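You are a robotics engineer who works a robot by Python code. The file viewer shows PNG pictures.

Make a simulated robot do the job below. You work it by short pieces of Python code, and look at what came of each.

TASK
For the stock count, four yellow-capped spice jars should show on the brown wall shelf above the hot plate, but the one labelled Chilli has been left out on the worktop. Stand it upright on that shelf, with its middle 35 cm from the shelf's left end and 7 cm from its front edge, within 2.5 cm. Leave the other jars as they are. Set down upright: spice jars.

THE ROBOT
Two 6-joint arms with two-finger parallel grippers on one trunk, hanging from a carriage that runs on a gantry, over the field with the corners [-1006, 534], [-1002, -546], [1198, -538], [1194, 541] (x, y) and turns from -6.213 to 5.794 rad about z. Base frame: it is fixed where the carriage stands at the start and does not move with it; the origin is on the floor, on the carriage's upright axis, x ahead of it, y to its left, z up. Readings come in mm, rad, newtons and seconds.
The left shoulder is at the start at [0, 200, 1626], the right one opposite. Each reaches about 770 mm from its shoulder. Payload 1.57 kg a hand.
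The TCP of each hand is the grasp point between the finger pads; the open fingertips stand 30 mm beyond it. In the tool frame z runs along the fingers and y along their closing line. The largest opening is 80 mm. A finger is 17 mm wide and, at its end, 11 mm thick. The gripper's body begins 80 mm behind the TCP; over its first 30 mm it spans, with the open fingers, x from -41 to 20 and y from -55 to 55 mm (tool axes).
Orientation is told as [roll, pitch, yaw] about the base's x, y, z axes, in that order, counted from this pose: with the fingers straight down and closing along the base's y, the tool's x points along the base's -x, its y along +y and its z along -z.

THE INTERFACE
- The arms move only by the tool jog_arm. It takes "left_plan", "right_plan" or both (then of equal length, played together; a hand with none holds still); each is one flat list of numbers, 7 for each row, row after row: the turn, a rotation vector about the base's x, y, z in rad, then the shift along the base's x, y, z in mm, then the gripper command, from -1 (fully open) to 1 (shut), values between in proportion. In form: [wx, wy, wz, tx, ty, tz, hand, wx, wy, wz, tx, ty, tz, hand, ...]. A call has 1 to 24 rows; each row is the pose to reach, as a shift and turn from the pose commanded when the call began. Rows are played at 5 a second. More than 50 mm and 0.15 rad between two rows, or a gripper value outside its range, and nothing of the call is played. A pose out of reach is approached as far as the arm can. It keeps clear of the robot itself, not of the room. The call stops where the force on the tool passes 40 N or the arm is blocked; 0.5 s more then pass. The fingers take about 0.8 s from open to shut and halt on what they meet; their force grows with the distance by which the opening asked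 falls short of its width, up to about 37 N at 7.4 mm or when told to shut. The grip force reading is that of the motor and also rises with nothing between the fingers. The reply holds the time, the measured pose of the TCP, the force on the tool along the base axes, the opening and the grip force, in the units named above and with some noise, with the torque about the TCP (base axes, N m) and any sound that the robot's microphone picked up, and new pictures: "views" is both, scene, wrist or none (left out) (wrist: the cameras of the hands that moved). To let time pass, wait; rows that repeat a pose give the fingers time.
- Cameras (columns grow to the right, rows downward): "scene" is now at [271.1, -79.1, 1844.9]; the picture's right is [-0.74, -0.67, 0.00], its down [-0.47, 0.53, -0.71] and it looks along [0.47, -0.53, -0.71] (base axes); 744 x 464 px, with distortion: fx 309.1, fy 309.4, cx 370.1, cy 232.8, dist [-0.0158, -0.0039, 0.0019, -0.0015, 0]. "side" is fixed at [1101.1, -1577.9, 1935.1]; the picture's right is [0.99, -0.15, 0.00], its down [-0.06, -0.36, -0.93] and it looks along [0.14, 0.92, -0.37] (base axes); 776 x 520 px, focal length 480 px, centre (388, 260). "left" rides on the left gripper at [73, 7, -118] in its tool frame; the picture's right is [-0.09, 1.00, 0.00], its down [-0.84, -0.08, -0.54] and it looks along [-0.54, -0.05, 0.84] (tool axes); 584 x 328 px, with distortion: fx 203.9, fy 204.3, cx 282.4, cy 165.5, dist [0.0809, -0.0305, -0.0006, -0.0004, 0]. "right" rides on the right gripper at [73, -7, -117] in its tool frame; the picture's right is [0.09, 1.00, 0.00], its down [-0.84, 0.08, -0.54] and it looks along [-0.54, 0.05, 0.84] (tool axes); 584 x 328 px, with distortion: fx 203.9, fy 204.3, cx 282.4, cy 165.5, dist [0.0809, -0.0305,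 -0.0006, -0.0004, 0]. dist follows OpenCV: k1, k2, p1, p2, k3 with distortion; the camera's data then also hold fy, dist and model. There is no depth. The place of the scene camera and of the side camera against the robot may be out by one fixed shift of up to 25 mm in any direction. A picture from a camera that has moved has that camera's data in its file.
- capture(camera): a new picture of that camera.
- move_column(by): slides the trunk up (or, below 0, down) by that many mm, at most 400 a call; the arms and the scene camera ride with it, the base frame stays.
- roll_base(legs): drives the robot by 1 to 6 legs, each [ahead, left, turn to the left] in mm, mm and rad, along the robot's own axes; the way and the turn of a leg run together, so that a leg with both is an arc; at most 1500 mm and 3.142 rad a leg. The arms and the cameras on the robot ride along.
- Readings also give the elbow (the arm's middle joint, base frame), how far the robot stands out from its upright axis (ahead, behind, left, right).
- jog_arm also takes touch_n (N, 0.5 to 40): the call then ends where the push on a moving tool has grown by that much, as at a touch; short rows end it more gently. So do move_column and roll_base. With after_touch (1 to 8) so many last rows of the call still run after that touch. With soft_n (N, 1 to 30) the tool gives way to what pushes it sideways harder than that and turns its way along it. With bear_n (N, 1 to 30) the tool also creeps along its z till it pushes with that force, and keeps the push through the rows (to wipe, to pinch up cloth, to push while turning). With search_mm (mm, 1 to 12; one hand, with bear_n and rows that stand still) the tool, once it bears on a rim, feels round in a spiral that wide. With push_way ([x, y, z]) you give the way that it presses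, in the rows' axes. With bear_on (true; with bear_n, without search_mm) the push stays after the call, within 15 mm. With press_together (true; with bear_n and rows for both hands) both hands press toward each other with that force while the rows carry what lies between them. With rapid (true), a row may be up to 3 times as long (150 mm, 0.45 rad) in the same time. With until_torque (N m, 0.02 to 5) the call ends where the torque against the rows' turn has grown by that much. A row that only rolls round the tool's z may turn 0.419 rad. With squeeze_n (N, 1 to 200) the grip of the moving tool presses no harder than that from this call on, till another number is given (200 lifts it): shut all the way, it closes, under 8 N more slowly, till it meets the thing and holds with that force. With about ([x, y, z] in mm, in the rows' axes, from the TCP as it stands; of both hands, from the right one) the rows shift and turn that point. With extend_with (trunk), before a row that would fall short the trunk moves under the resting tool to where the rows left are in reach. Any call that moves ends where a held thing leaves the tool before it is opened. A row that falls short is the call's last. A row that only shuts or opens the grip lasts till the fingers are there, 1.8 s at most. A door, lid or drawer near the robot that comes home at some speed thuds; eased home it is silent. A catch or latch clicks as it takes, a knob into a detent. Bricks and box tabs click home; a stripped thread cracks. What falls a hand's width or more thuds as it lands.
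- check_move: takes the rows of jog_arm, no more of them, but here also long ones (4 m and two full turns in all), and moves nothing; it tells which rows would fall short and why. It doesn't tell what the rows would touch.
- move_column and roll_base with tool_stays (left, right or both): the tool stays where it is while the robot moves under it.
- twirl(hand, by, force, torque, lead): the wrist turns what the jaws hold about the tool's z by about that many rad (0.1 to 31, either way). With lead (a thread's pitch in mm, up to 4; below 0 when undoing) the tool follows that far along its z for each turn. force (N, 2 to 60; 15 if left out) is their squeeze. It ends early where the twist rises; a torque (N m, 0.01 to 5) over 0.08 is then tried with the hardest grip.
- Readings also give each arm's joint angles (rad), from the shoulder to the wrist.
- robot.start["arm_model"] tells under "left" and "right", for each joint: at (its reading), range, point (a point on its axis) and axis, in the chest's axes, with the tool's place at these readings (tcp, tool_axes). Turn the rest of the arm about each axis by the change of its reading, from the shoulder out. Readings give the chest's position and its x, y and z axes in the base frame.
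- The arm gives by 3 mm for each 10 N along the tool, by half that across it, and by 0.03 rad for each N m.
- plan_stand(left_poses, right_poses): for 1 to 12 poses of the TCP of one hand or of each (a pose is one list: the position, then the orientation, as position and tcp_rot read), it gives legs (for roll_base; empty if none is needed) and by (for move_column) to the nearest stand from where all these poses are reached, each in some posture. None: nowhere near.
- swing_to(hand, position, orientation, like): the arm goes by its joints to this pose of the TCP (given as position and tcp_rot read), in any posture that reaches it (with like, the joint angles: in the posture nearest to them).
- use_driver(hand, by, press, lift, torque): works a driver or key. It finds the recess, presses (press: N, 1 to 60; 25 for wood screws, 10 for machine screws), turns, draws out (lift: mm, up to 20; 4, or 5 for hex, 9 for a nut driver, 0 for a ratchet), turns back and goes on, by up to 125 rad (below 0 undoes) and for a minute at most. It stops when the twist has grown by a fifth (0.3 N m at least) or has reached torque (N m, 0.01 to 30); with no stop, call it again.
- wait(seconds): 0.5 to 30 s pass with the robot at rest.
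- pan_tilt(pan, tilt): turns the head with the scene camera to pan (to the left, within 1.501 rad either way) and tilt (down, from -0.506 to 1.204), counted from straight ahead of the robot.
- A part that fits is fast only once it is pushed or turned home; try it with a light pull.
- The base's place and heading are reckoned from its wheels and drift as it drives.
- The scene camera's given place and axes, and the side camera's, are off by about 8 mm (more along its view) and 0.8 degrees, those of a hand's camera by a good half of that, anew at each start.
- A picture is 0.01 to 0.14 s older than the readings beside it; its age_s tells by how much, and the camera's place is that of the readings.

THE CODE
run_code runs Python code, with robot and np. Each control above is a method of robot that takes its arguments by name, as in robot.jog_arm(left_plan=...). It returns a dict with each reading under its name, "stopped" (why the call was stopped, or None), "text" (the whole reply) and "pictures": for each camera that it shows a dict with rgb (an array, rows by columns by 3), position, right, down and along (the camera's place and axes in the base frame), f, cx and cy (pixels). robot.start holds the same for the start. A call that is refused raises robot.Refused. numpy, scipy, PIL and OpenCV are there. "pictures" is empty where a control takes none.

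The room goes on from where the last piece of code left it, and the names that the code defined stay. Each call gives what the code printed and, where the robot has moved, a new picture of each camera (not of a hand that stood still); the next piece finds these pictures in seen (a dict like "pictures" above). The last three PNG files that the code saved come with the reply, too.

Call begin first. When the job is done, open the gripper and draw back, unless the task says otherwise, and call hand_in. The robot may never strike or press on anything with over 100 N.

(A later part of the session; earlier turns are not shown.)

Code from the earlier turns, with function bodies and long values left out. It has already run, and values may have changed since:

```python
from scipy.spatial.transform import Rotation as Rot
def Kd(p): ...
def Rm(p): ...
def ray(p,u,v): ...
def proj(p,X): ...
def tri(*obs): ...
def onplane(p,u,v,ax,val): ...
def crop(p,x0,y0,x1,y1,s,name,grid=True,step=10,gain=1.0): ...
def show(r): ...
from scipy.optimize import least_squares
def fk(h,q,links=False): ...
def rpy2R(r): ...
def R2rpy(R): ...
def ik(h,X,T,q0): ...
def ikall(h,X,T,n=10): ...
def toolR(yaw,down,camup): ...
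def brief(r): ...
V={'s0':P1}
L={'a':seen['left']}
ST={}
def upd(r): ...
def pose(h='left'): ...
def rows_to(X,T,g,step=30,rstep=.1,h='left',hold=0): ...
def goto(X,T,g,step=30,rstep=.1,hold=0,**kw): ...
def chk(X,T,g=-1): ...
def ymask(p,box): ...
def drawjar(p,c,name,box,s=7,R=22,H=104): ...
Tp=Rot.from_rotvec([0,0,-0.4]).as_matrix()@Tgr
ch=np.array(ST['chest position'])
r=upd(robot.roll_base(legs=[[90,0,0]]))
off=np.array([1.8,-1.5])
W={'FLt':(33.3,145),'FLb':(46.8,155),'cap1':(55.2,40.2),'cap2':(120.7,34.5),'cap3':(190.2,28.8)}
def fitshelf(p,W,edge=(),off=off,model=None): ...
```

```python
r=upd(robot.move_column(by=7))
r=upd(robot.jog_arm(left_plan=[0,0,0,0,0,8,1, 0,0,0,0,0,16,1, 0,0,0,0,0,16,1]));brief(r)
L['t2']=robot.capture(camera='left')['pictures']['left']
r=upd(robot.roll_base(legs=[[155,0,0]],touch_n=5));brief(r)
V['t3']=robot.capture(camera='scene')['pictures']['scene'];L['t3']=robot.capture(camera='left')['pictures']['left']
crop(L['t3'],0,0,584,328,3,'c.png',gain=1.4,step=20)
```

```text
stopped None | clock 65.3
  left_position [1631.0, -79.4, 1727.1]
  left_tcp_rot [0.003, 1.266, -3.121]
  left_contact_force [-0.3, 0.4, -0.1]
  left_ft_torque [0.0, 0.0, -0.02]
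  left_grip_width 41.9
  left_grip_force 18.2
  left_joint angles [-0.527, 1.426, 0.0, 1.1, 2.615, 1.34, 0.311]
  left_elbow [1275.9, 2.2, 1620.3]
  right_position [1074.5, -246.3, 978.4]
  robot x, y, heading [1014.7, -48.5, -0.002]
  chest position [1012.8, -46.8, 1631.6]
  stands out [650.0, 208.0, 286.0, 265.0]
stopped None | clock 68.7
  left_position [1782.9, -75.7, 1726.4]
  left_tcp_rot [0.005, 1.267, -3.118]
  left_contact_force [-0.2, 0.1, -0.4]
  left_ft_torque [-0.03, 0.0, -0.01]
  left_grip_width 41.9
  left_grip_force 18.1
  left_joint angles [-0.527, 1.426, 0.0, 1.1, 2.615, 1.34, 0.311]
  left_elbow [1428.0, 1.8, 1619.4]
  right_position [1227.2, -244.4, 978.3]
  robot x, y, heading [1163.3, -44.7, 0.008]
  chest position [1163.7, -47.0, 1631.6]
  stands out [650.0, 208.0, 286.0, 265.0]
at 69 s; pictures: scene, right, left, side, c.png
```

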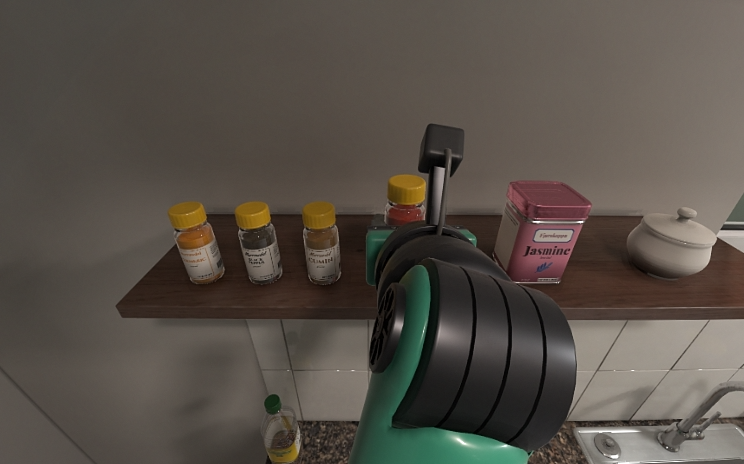

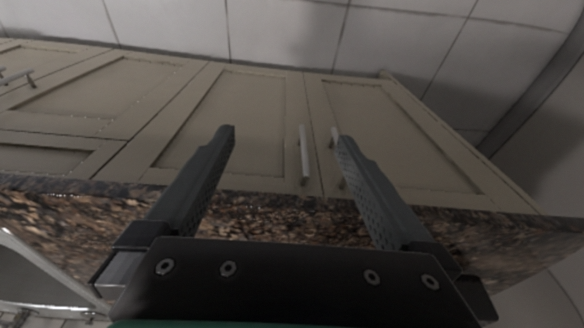

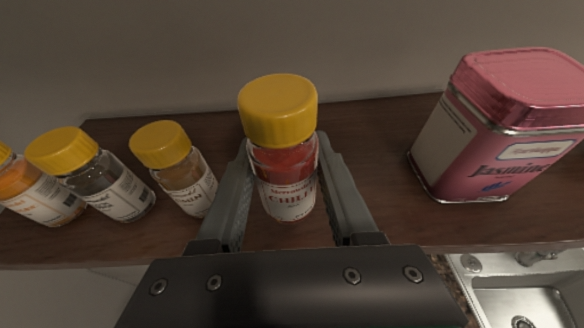

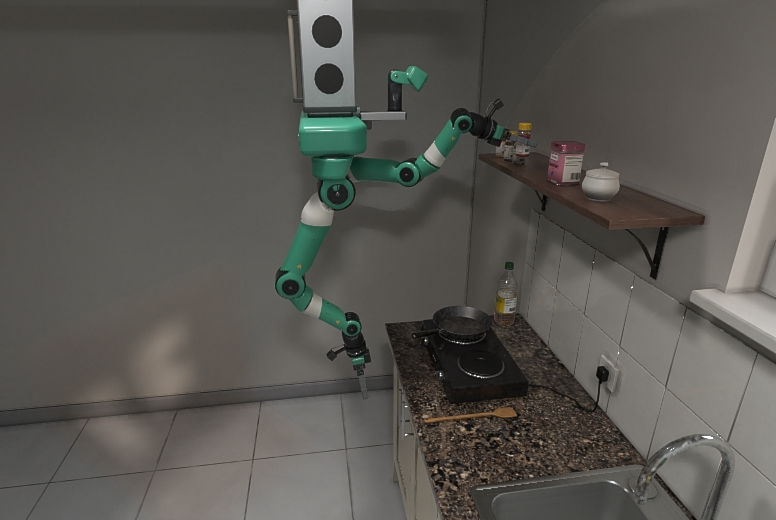

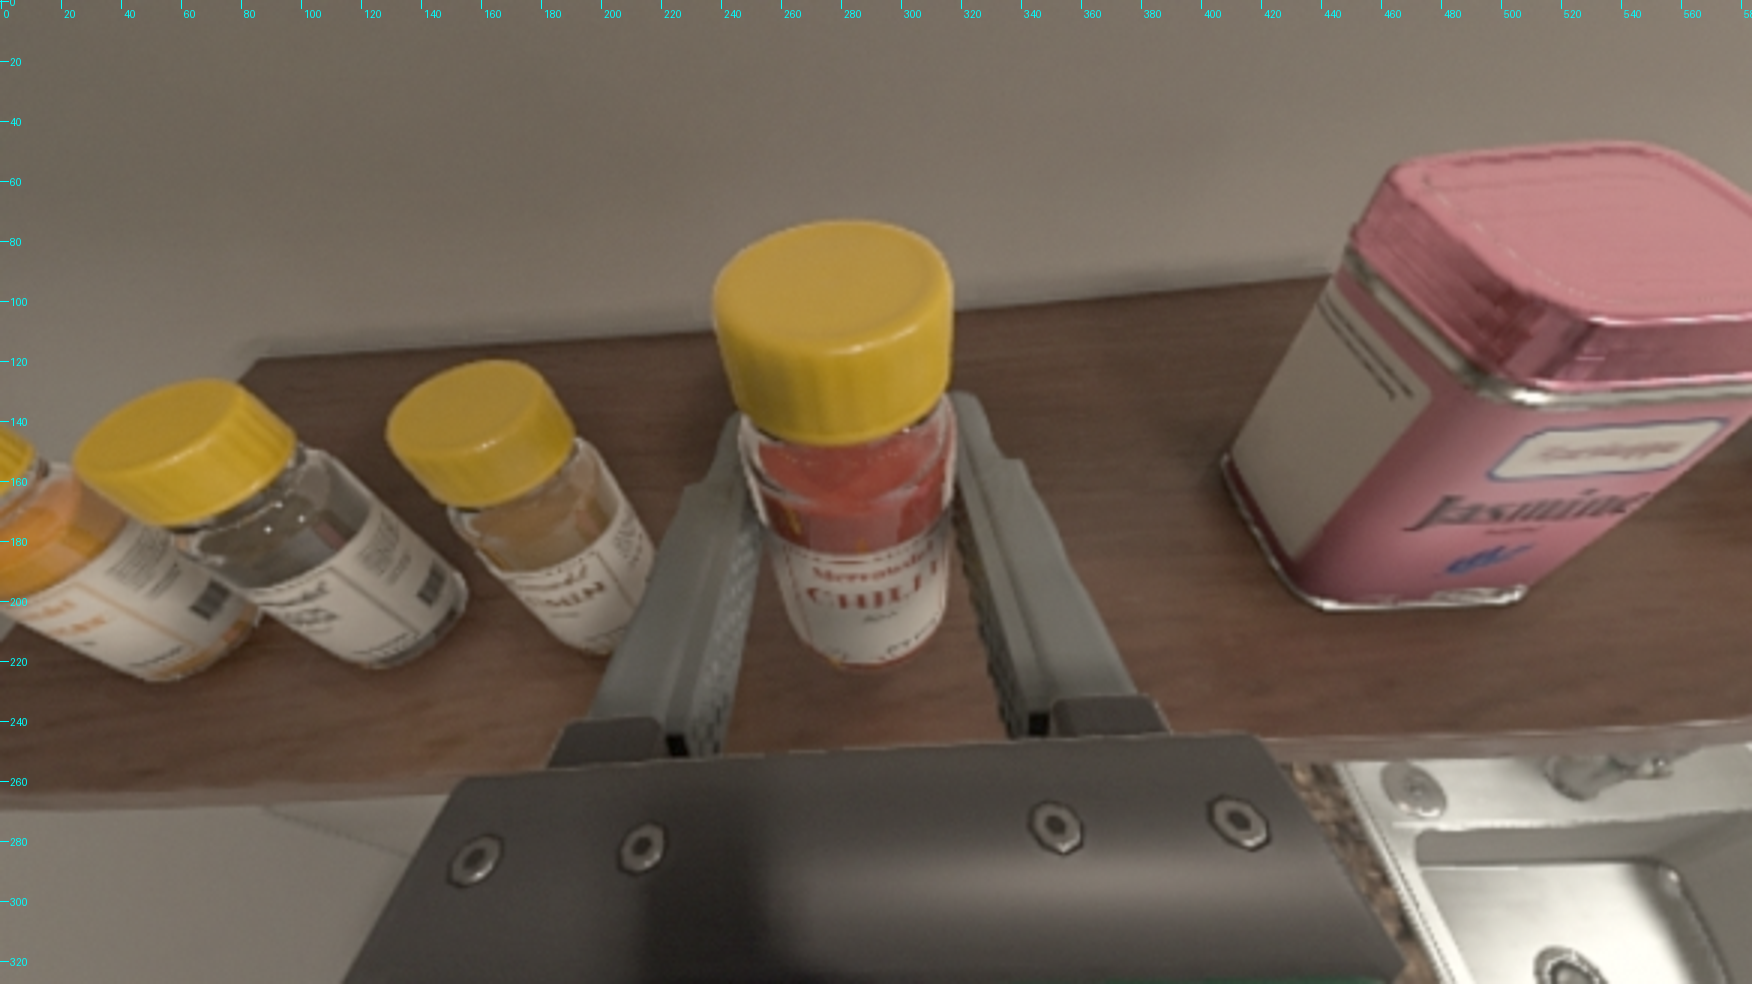

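```python
p=L['t3']
for uv in ((85.8,119.3),(230,109.5),(430,91.7)): print('back',onplane(p,*(np.array(uv)-off),2,1627.5))
for uv in ((20,263.3),(170,256.5),(430,245.5),(570,240)): print('front',onplane(p,*(np.array(uv)-off),2,1627.5))
for uv in ((54,143.5),(154.2,134.8)): print('cap',onplane(p,*(np.array(uv)-off),2,1732))
print('cap2',tri((L['t1'],*(np.array(W['cap2'])-off)),(p,*(np.array((54,143.5))-off))))
print('cap3',tri((L['t1'],*(np.array(W['cap3'])-off)),(p,*(np.array((154.2,134.8))-off))))
x,T=pose()
hc=onplane(p,*(np.array((276.5,94.5))-off),2,x[2]+53);print('held cap',hc,x)
crop(V['t3'],105,165,435,330,5,'a.png',gain=1.3)
chk([1827,-75,1712],None,1)
```

```text
back [1990.012  273.449 1627.5  ]
back [1991.226   24.161 1627.5  ]
back [1991.256 -300.02  1627.5  ]
front [1755.414  197.775 1627.5  ]
front [1755.317   44.185 1627.5  ]
front [1756.792 -198.444 1627.5  ]
front [1757.009 -314.564 1627.5  ]
cap [1809.634   97.366 1732.   ]
cap [1812.229   22.195 1732.   ]
cap2 (array([1812.28 ,  102.793, 1730.921]), [1.7, 1.7])
cap3 (array([1813.345,   23.805, 1731.483]), [0.7, 0.7])
held cap [1777.575  -76.98  1779.4  ] [1782.9  -75.7 1726.4]
every row is in reach
at 69 s; pictures: scene, side, a.png
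```

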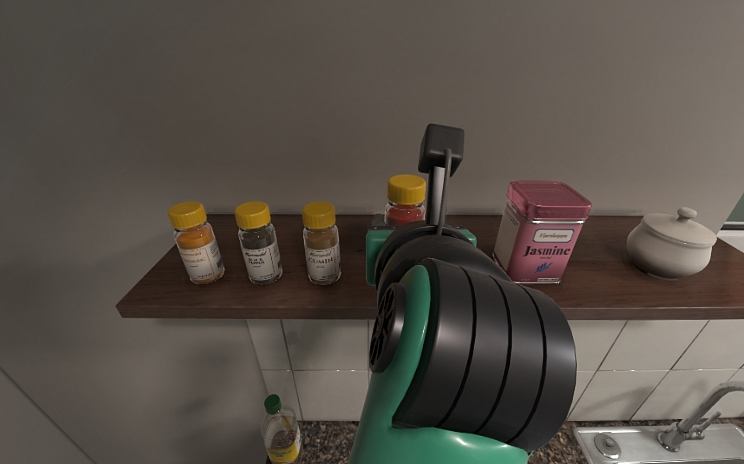

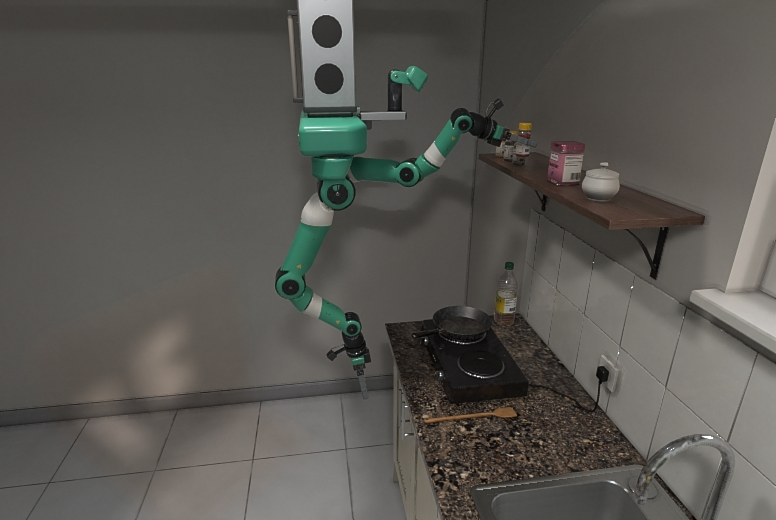

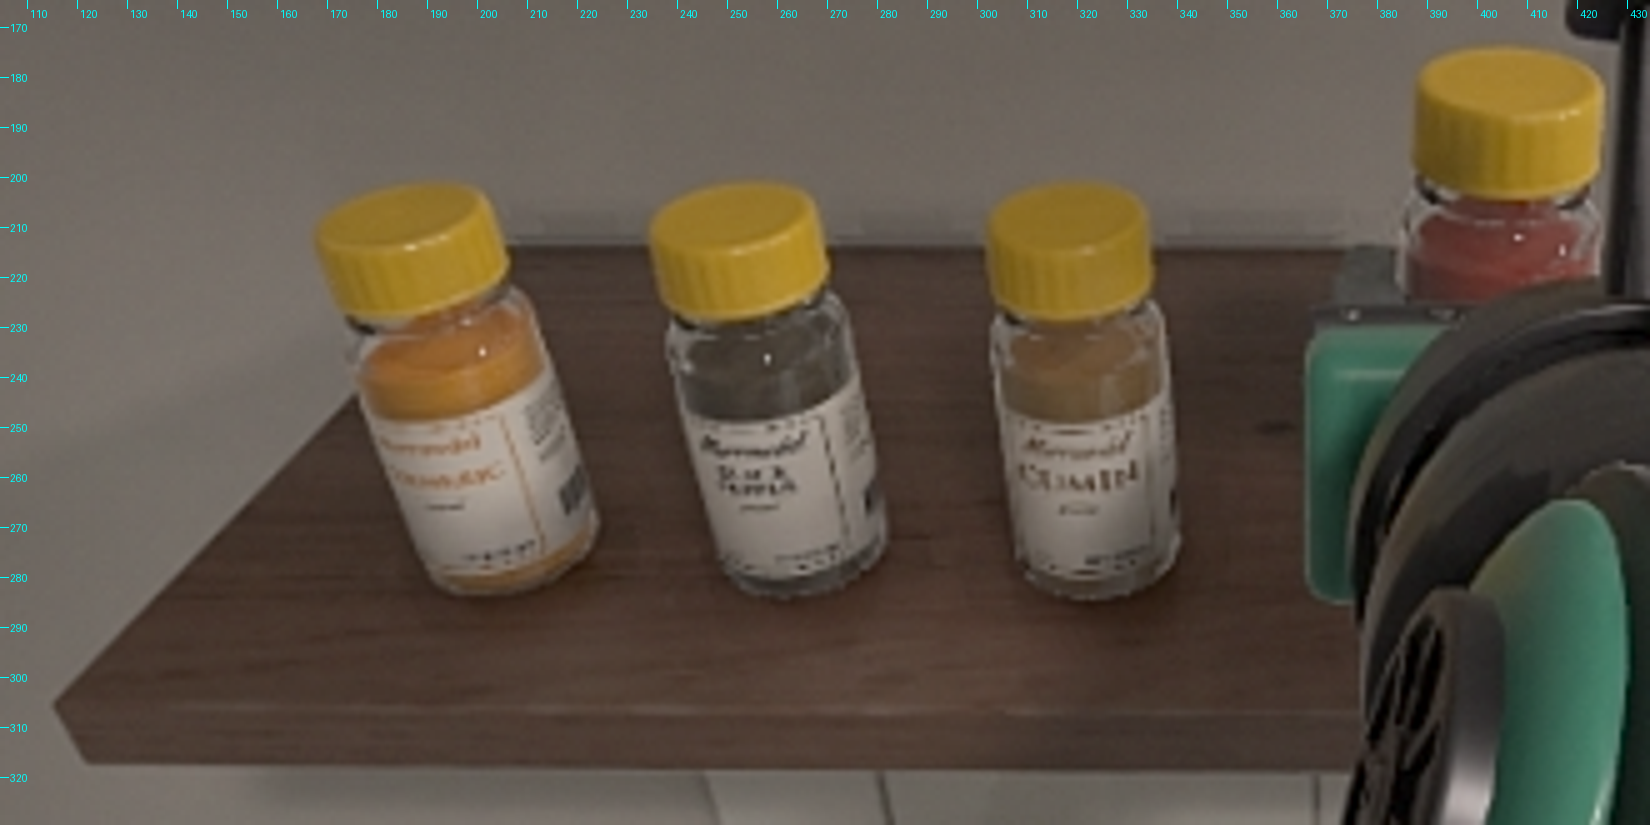

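```python
r=goto([1828,-75.5,1708],None,1,step=12,touch_n=5,hold=2);brief(r)
r=upd(robot.wait(seconds=1.0));print(r['left_contact_force'],r['left_position'])
if r['stopped'] is None:
    x,T=pose();d=np.array([1828,-75.5])-x[:2]
    zs=[-5,-10,-14]+list(np.arange(-16,-46,-1.5))
    r=upd(robot.jog_arm(left_plan=sum([[0,0,0,float(d[0]),float(d[1]),float(z),1] for z in zs],[]),touch_n=3));brief(r)
    r=upd(robot.wait(seconds=1.0));brief(r)
    L['u']=robot.capture(camera='left')['pictures']['left'];print(ymask(L['u'],(225,20,380,200)))
crop(robot.capture(camera='side')['pictures']['side'],470,95,600,195,9,'b.png',gain=1.3)
```

```text
stopped None | clock 71.2
  left_position [1827.5, -74.6, 1707.4]
  left_tcp_rot [0.005, 1.266, -3.118]
  left_contact_force [0.0, 0.2, -1.9]
  left_ft_torque [0.02, 0.0, -0.02]
  left_grip_width 41.9
  left_grip_force 18.6
  left_joint angles [-0.483, 1.534, 0.0, 0.712, 2.604, 1.086, 0.433]
  left_elbow [1432.8, 13.8, 1653.8]
  right_position [1225.9, -245.1, 978.6]
  robot x, y, heading [1163.0, -44.7, 0.008]
  chest position [1162.8, -46.8, 1631.1]
  stands out [696.0, 208.0, 285.0, 265.0]
[0.2, 0.7, -3.0] [1827.5, -74.7, 1707.3]
stopped stopped in row 17 (left hand): the force on the tool changed by as much as was asked; the commanded pose now lies on the row's line, as far along as the tool got | clock 76.1
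  left_position [1827.4, -76.2, 1677.1]
  left_tcp_rot [0.008, 1.267, -3.117]
  left_contact_force [-0.6, -0.8, 1.1]
  left_ft_torque [0.0, 0.0, 0.02]
  left_grip_width 41.9
  left_grip_force 18.4
  left_joint angles [-0.483, 1.429, 0.0, 0.831, 2.608, 1.094, 0.426]
  left_elbow [1432.9, 14.9, 1621.7]
  right_position [1226.2, -245.1, 978.5]
  robot x, y, heading [1163.0, -44.7, 0.008]
  chest position [1162.9, -46.8, 1631.0]
  stands out [695.0, 208.0, 285.0, 265.0]
stopped None | clock 77.1
  left_position [1827.4, -76.2, 1677.1]
  left_tcp_rot [0.008, 1.267, -3.117]
  left_contact_force [0.8, -0.7, 0.2]
  left_ft_torque [-0.04, 0.01, 0.0]
  left_grip_width 41.9
  left_grip_force 18.1
  left_joint angles [-0.483, 1.429, 0.0, 0.829, 2.608, 1.094, 0.426]
  left_elbow [1432.9, 14.9, 1621.7]
  right_position [1226.1, -245.1, 978.6]
  robot x, y, heading [1163.0, -44.7, 0.008]
  chest position [1162.9, -46.8, 1631.1]
  stands out [695.0, 208.0, 285.0, 265.0]
(array([278.621, 110.034]), array([  12,   54,   81,   74, 4863], dtype=int32))
at 77 s; pictures: scene, left, side, b.png
```

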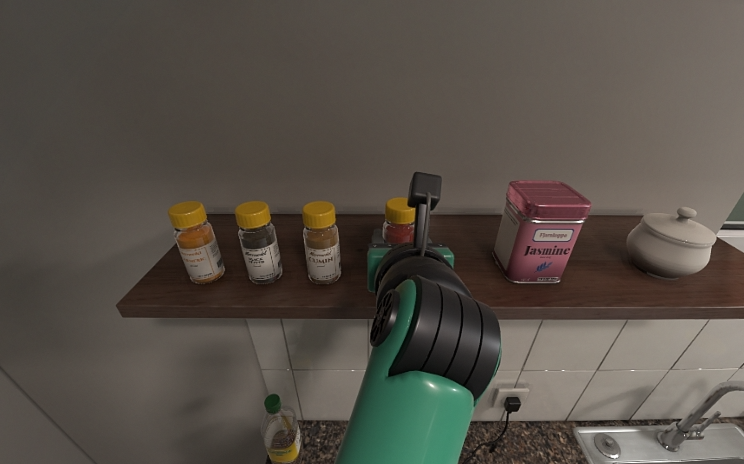

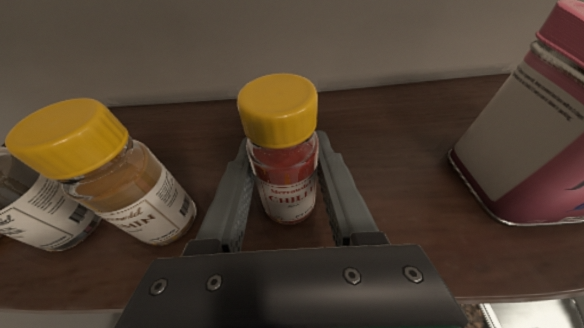

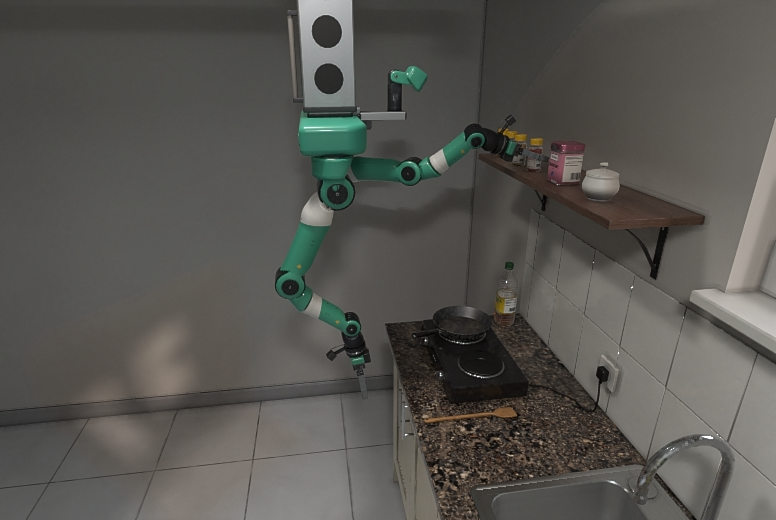

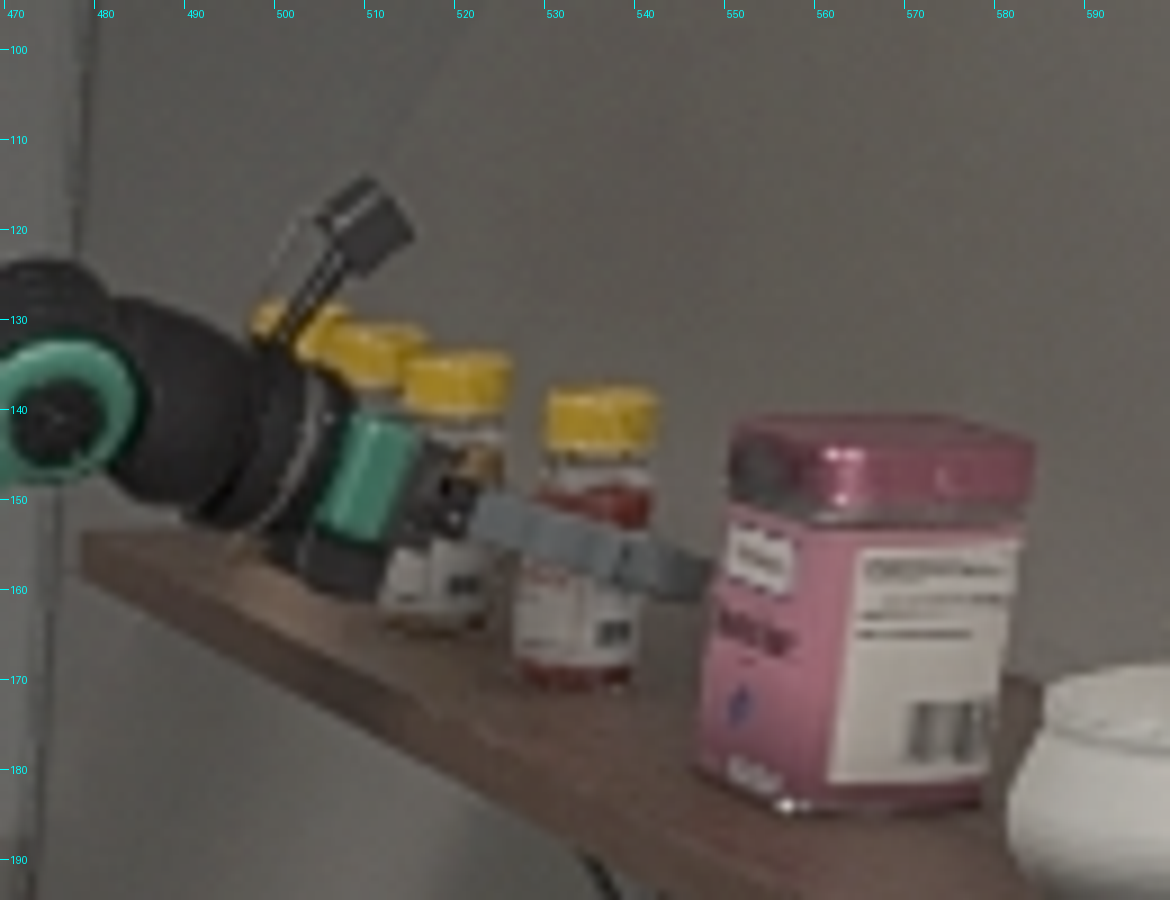

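```python
r=upd(robot.jog_arm(left_plan=sum([[0,0,0,0,0,0,g] for g in (0.1,-0.1,-0.25,-0.45,-0.7,-0.7,-0.7)],[])));brief(r)
L['v']=robot.capture(camera='left')['pictures']['left'];print(ymask(L['v'],(225,20,380,200)))
```

```text
stopped None | clock 79.3
  left_position [1827.4, -76.2, 1677.0]
  left_tcp_rot [0.008, 1.267, -3.117]
  left_contact_force [-0.2, 0.5, -0.1]
  left_ft_torque [0.0, -0.02, 0.01]
  left_grip_width 67.9
  left_grip_force 0.0
  left_joint angles [-0.483, 1.429, 0.0, 0.829, 2.608, 1.094, 0.428]
  left_elbow [1432.9, 14.9, 1621.7]
  right_position [1226.0, -245.1, 978.6]
  robot x, y, heading [1163.0, -44.7, 0.008]
  chest position [1162.9, -46.8, 1631.1]
  stands out [696.0, 208.0, 285.0, 265.0]
(array([278.366, 110.052]), array([  12,   54,   81,   74, 4883], dtype=int32))
at 79 s; pictures: scene, left, side
```

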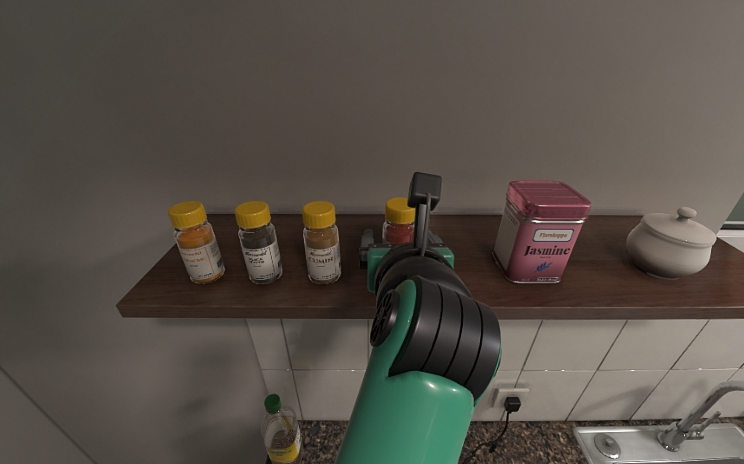

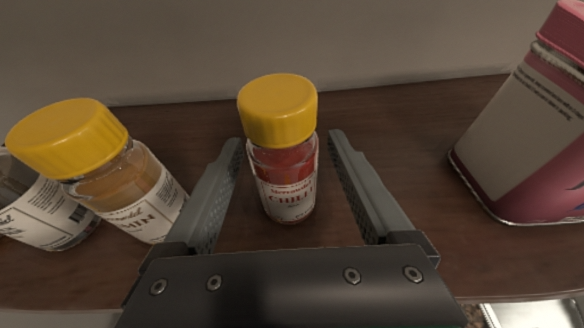

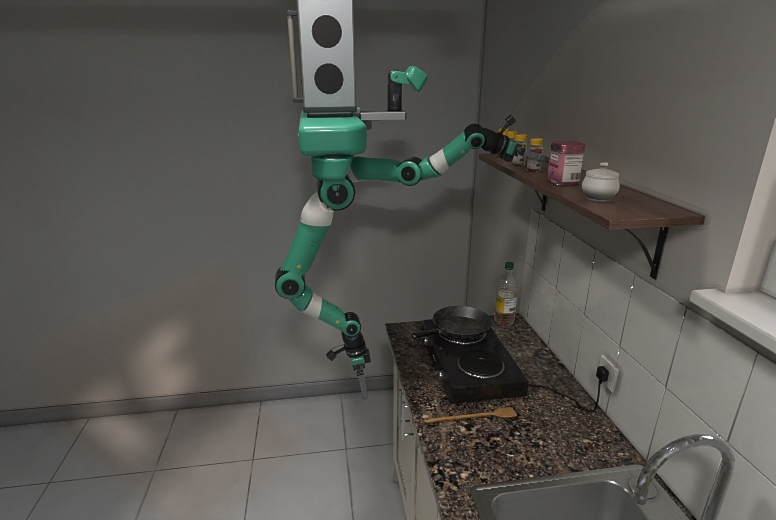

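```python
x,T=pose()
r=goto(x-T[:,2]*80,None,-0.7,step=12,touch_n=5);print(r['stopped'],r['left_position'])
if r['stopped'] is None:
    r=upd(robot.roll_base(legs=[[-170,0,0]]));print(r['stopped'],r['left_position'])
    L['w']=robot.capture(camera='left')['pictures']['left']
    x,T=pose()
    r=goto(x+[-20,0,-170],None,-1,step=25);brief(r)
    V['w']=robot.capture(camera='scene')['pictures']['scene']
    crop(V['w'],175,150,435,260,6,'a.png',gain=1.3)
    crop(V['w'],560,155,744,260,6,'b.png',gain=1.3)
    crop(L['w'],20,0,340,170,5,'c.png',gain=1.4)
```

```text
None [1752.7, -75.9, 1701.9]
None [1578.6, -77.4, 1701.5]
stopped None | clock 86.5
  left_position [1558.5, -77.8, 1534.9]
  left_tcp_rot [0.01, 1.27, -3.118]
  left_contact_force [-0.9, -0.2, 0.3]
  left_ft_torque [-0.01, 0.0, 0.01]
  left_grip_width 79.9
  left_grip_force 0.1
  left_joint angles [-0.586, 0.815, 0.0, 1.595, 2.541, 1.26, 0.408]
  left_elbow [1191.2, 17.0, 1451.0]
  right_position [1051.4, -247.2, 977.6]
  robot x, y, heading [989.0, -46.0, 0.003]
  chest position [989.4, -47.4, 1632.1]
  stands out [600.0, 208.0, 287.0, 265.0]
at 87 s; pictures: scene, right, left, side, a.png, b.png, c.png
```

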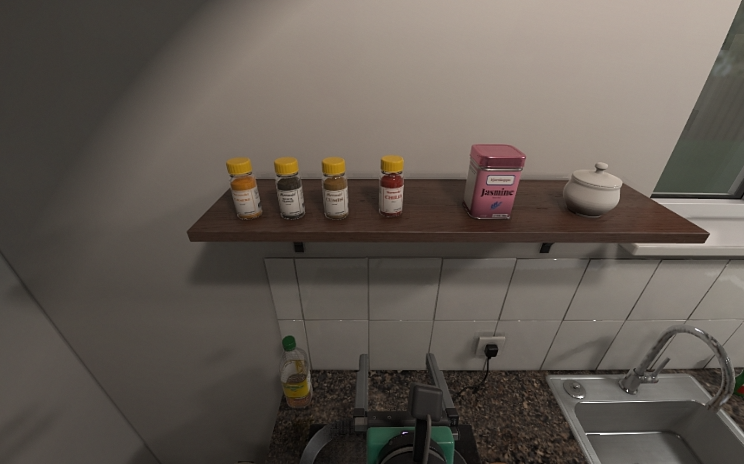

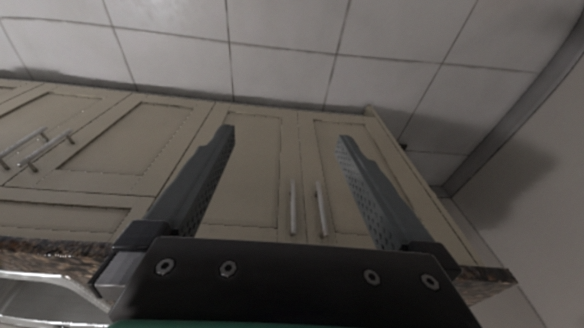

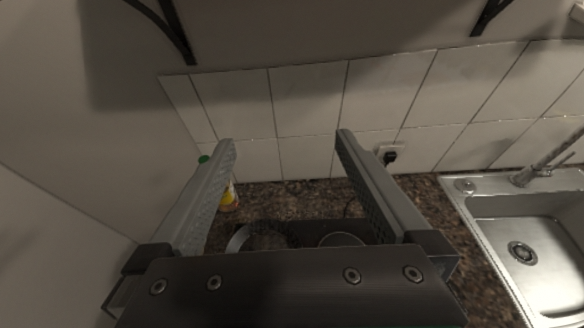

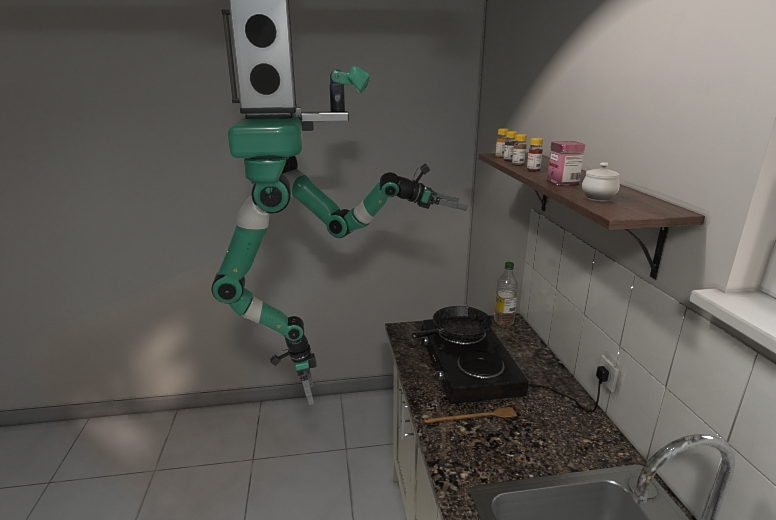

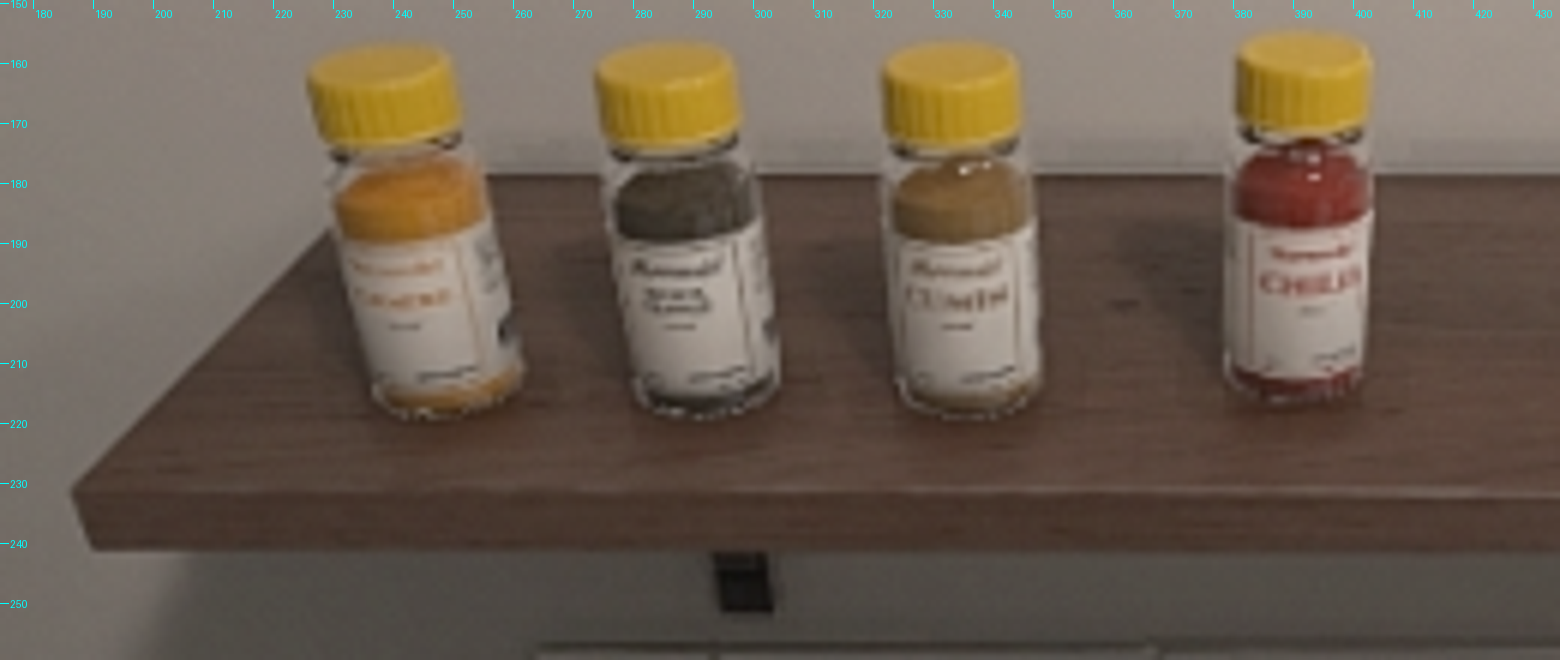

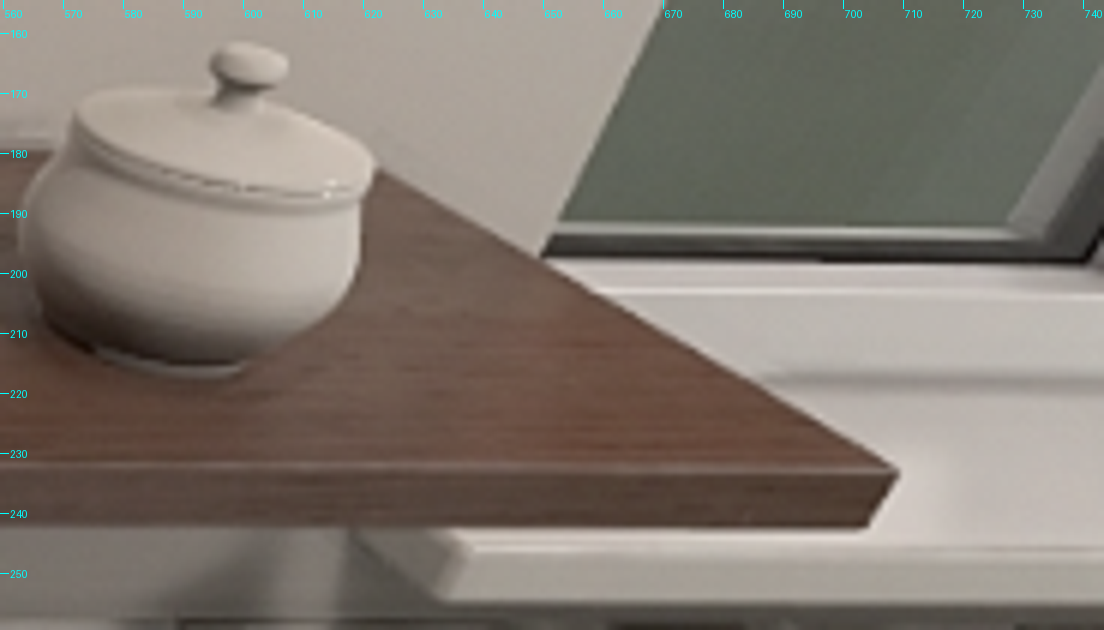

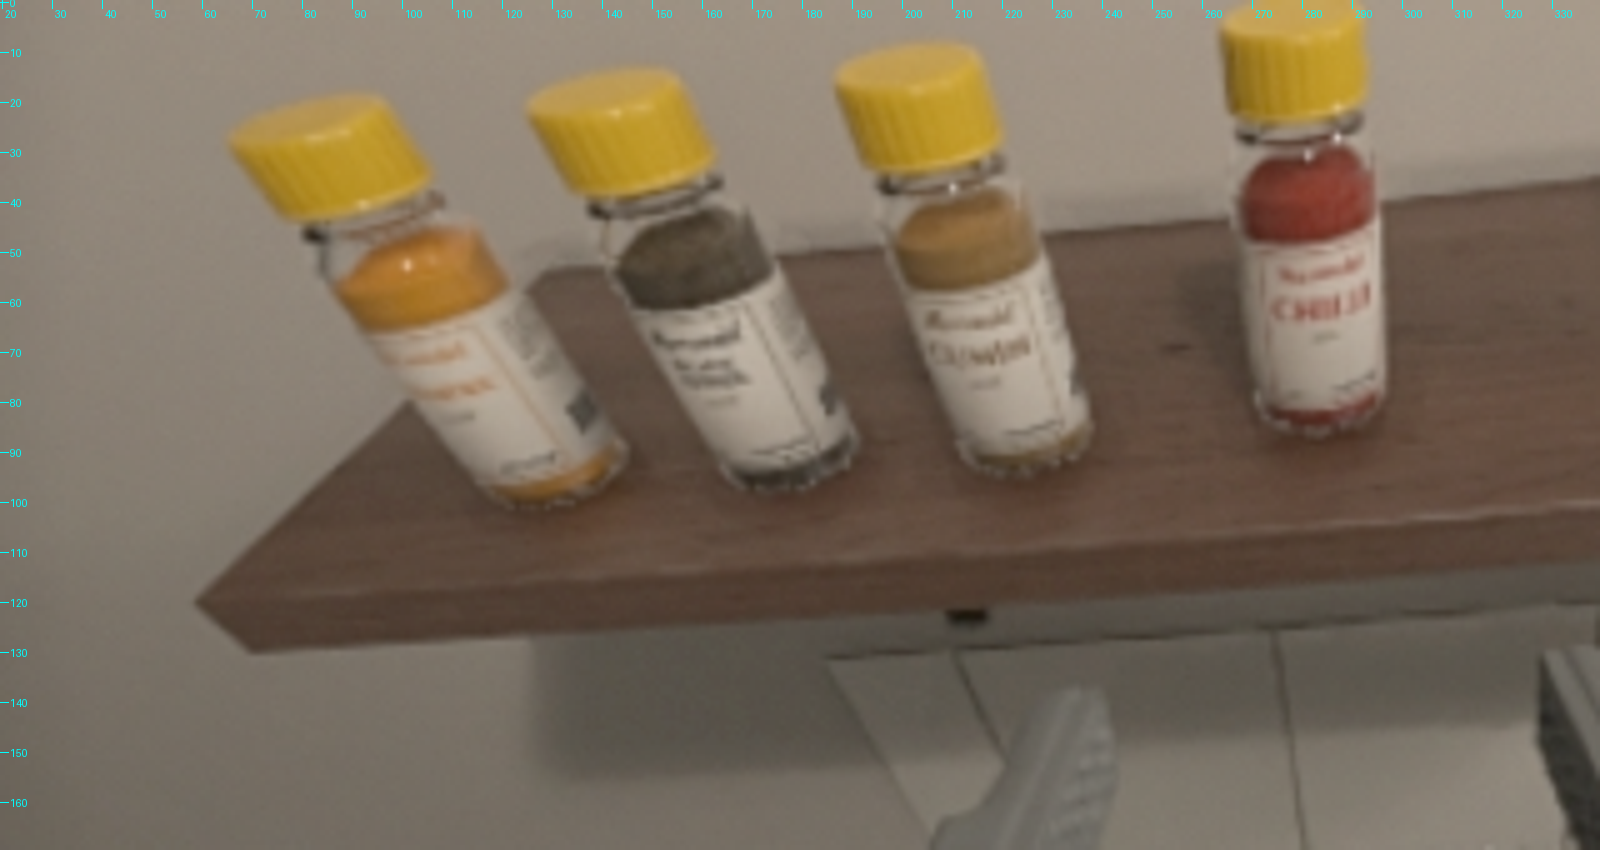

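```python
p=V['w']
FL=onplane(p,186.3,231,2,1606.4);FR=onplane(p,709.5,232.7,2,1606.4)
u=(FR-FL)/np.linalg.norm(FR-FL);n=np.array([-u[1],u[0],0]);print('length',np.linalg.norm(FR-FL))
for nm,uv in dict(turmeric=(237.5,160.6),pepper=(285.1,160.2),cumin=(332.6,160.2),chilli=(391.7,158.2)).items():
    X=onplane(p,*uv,2,1710.5)-FL;print(nm,'cap: from left',round(X@u,1),'from front',round(X@n,1))
X=onplane(p,389.5,216.8,2,1606.4)-FL;print('chilli base middle',round(X@u,1),round(X@n+19,1))
r=upd(robot.roll_base(legs=[[-250,0,0]]));brief(r)
r=upd(robot.pan_tilt(pan=-0.1,tilt=0.6))
```

```text
length 900.7664684251727
turmeric cap: from left 90.2 from front 55.1
pepper cap: from left 169.5 from front 56.6
cumin cap: from left 249.0 from front 56.5
chilli cap: from left 348.2 from front 67.6
chilli base middle 347.0 69.7
stopped None | clock 88.5
  left_position [1305.0, -79.6, 1534.9]
  left_tcp_rot [0.005, 1.267, -3.12]
  left_contact_force [-0.3, 0.6, 0.3]
  left_ft_torque [-0.01, 0.0, 0.02]
  left_grip_width 79.9
  left_grip_force 0.0
  left_joint angles [-0.586, 0.815, 0.0, 1.595, 2.543, 1.262, 0.407]
  left_elbow [939.5, 16.0, 1446.1]
  right_position [798.3, -247.9, 977.0]
  robot x, y, heading [736.1, -50.9, 0.006]
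  chest position [735.5, -49.4, 1631.4]
  stands out [601.0, 208.0, 287.0, 265.0]
at 90 s; pictures: scene, right, left, side
```

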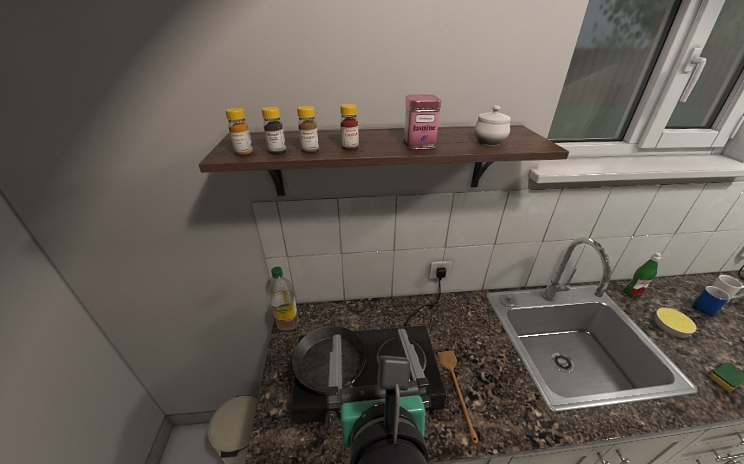

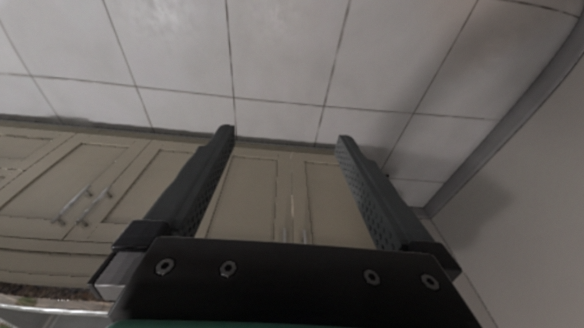

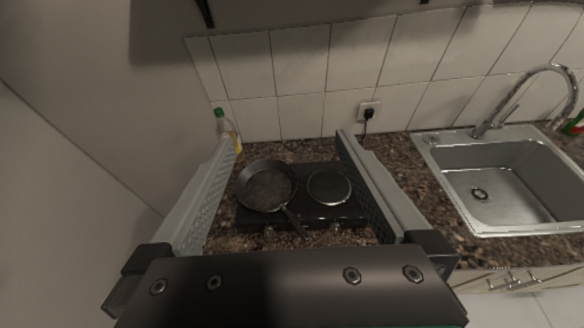

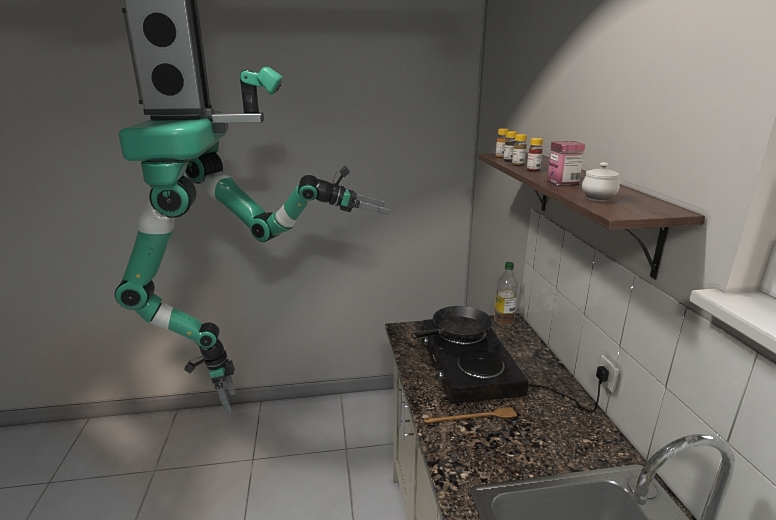

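Request:
hand_in()

```text
Handed in.
```

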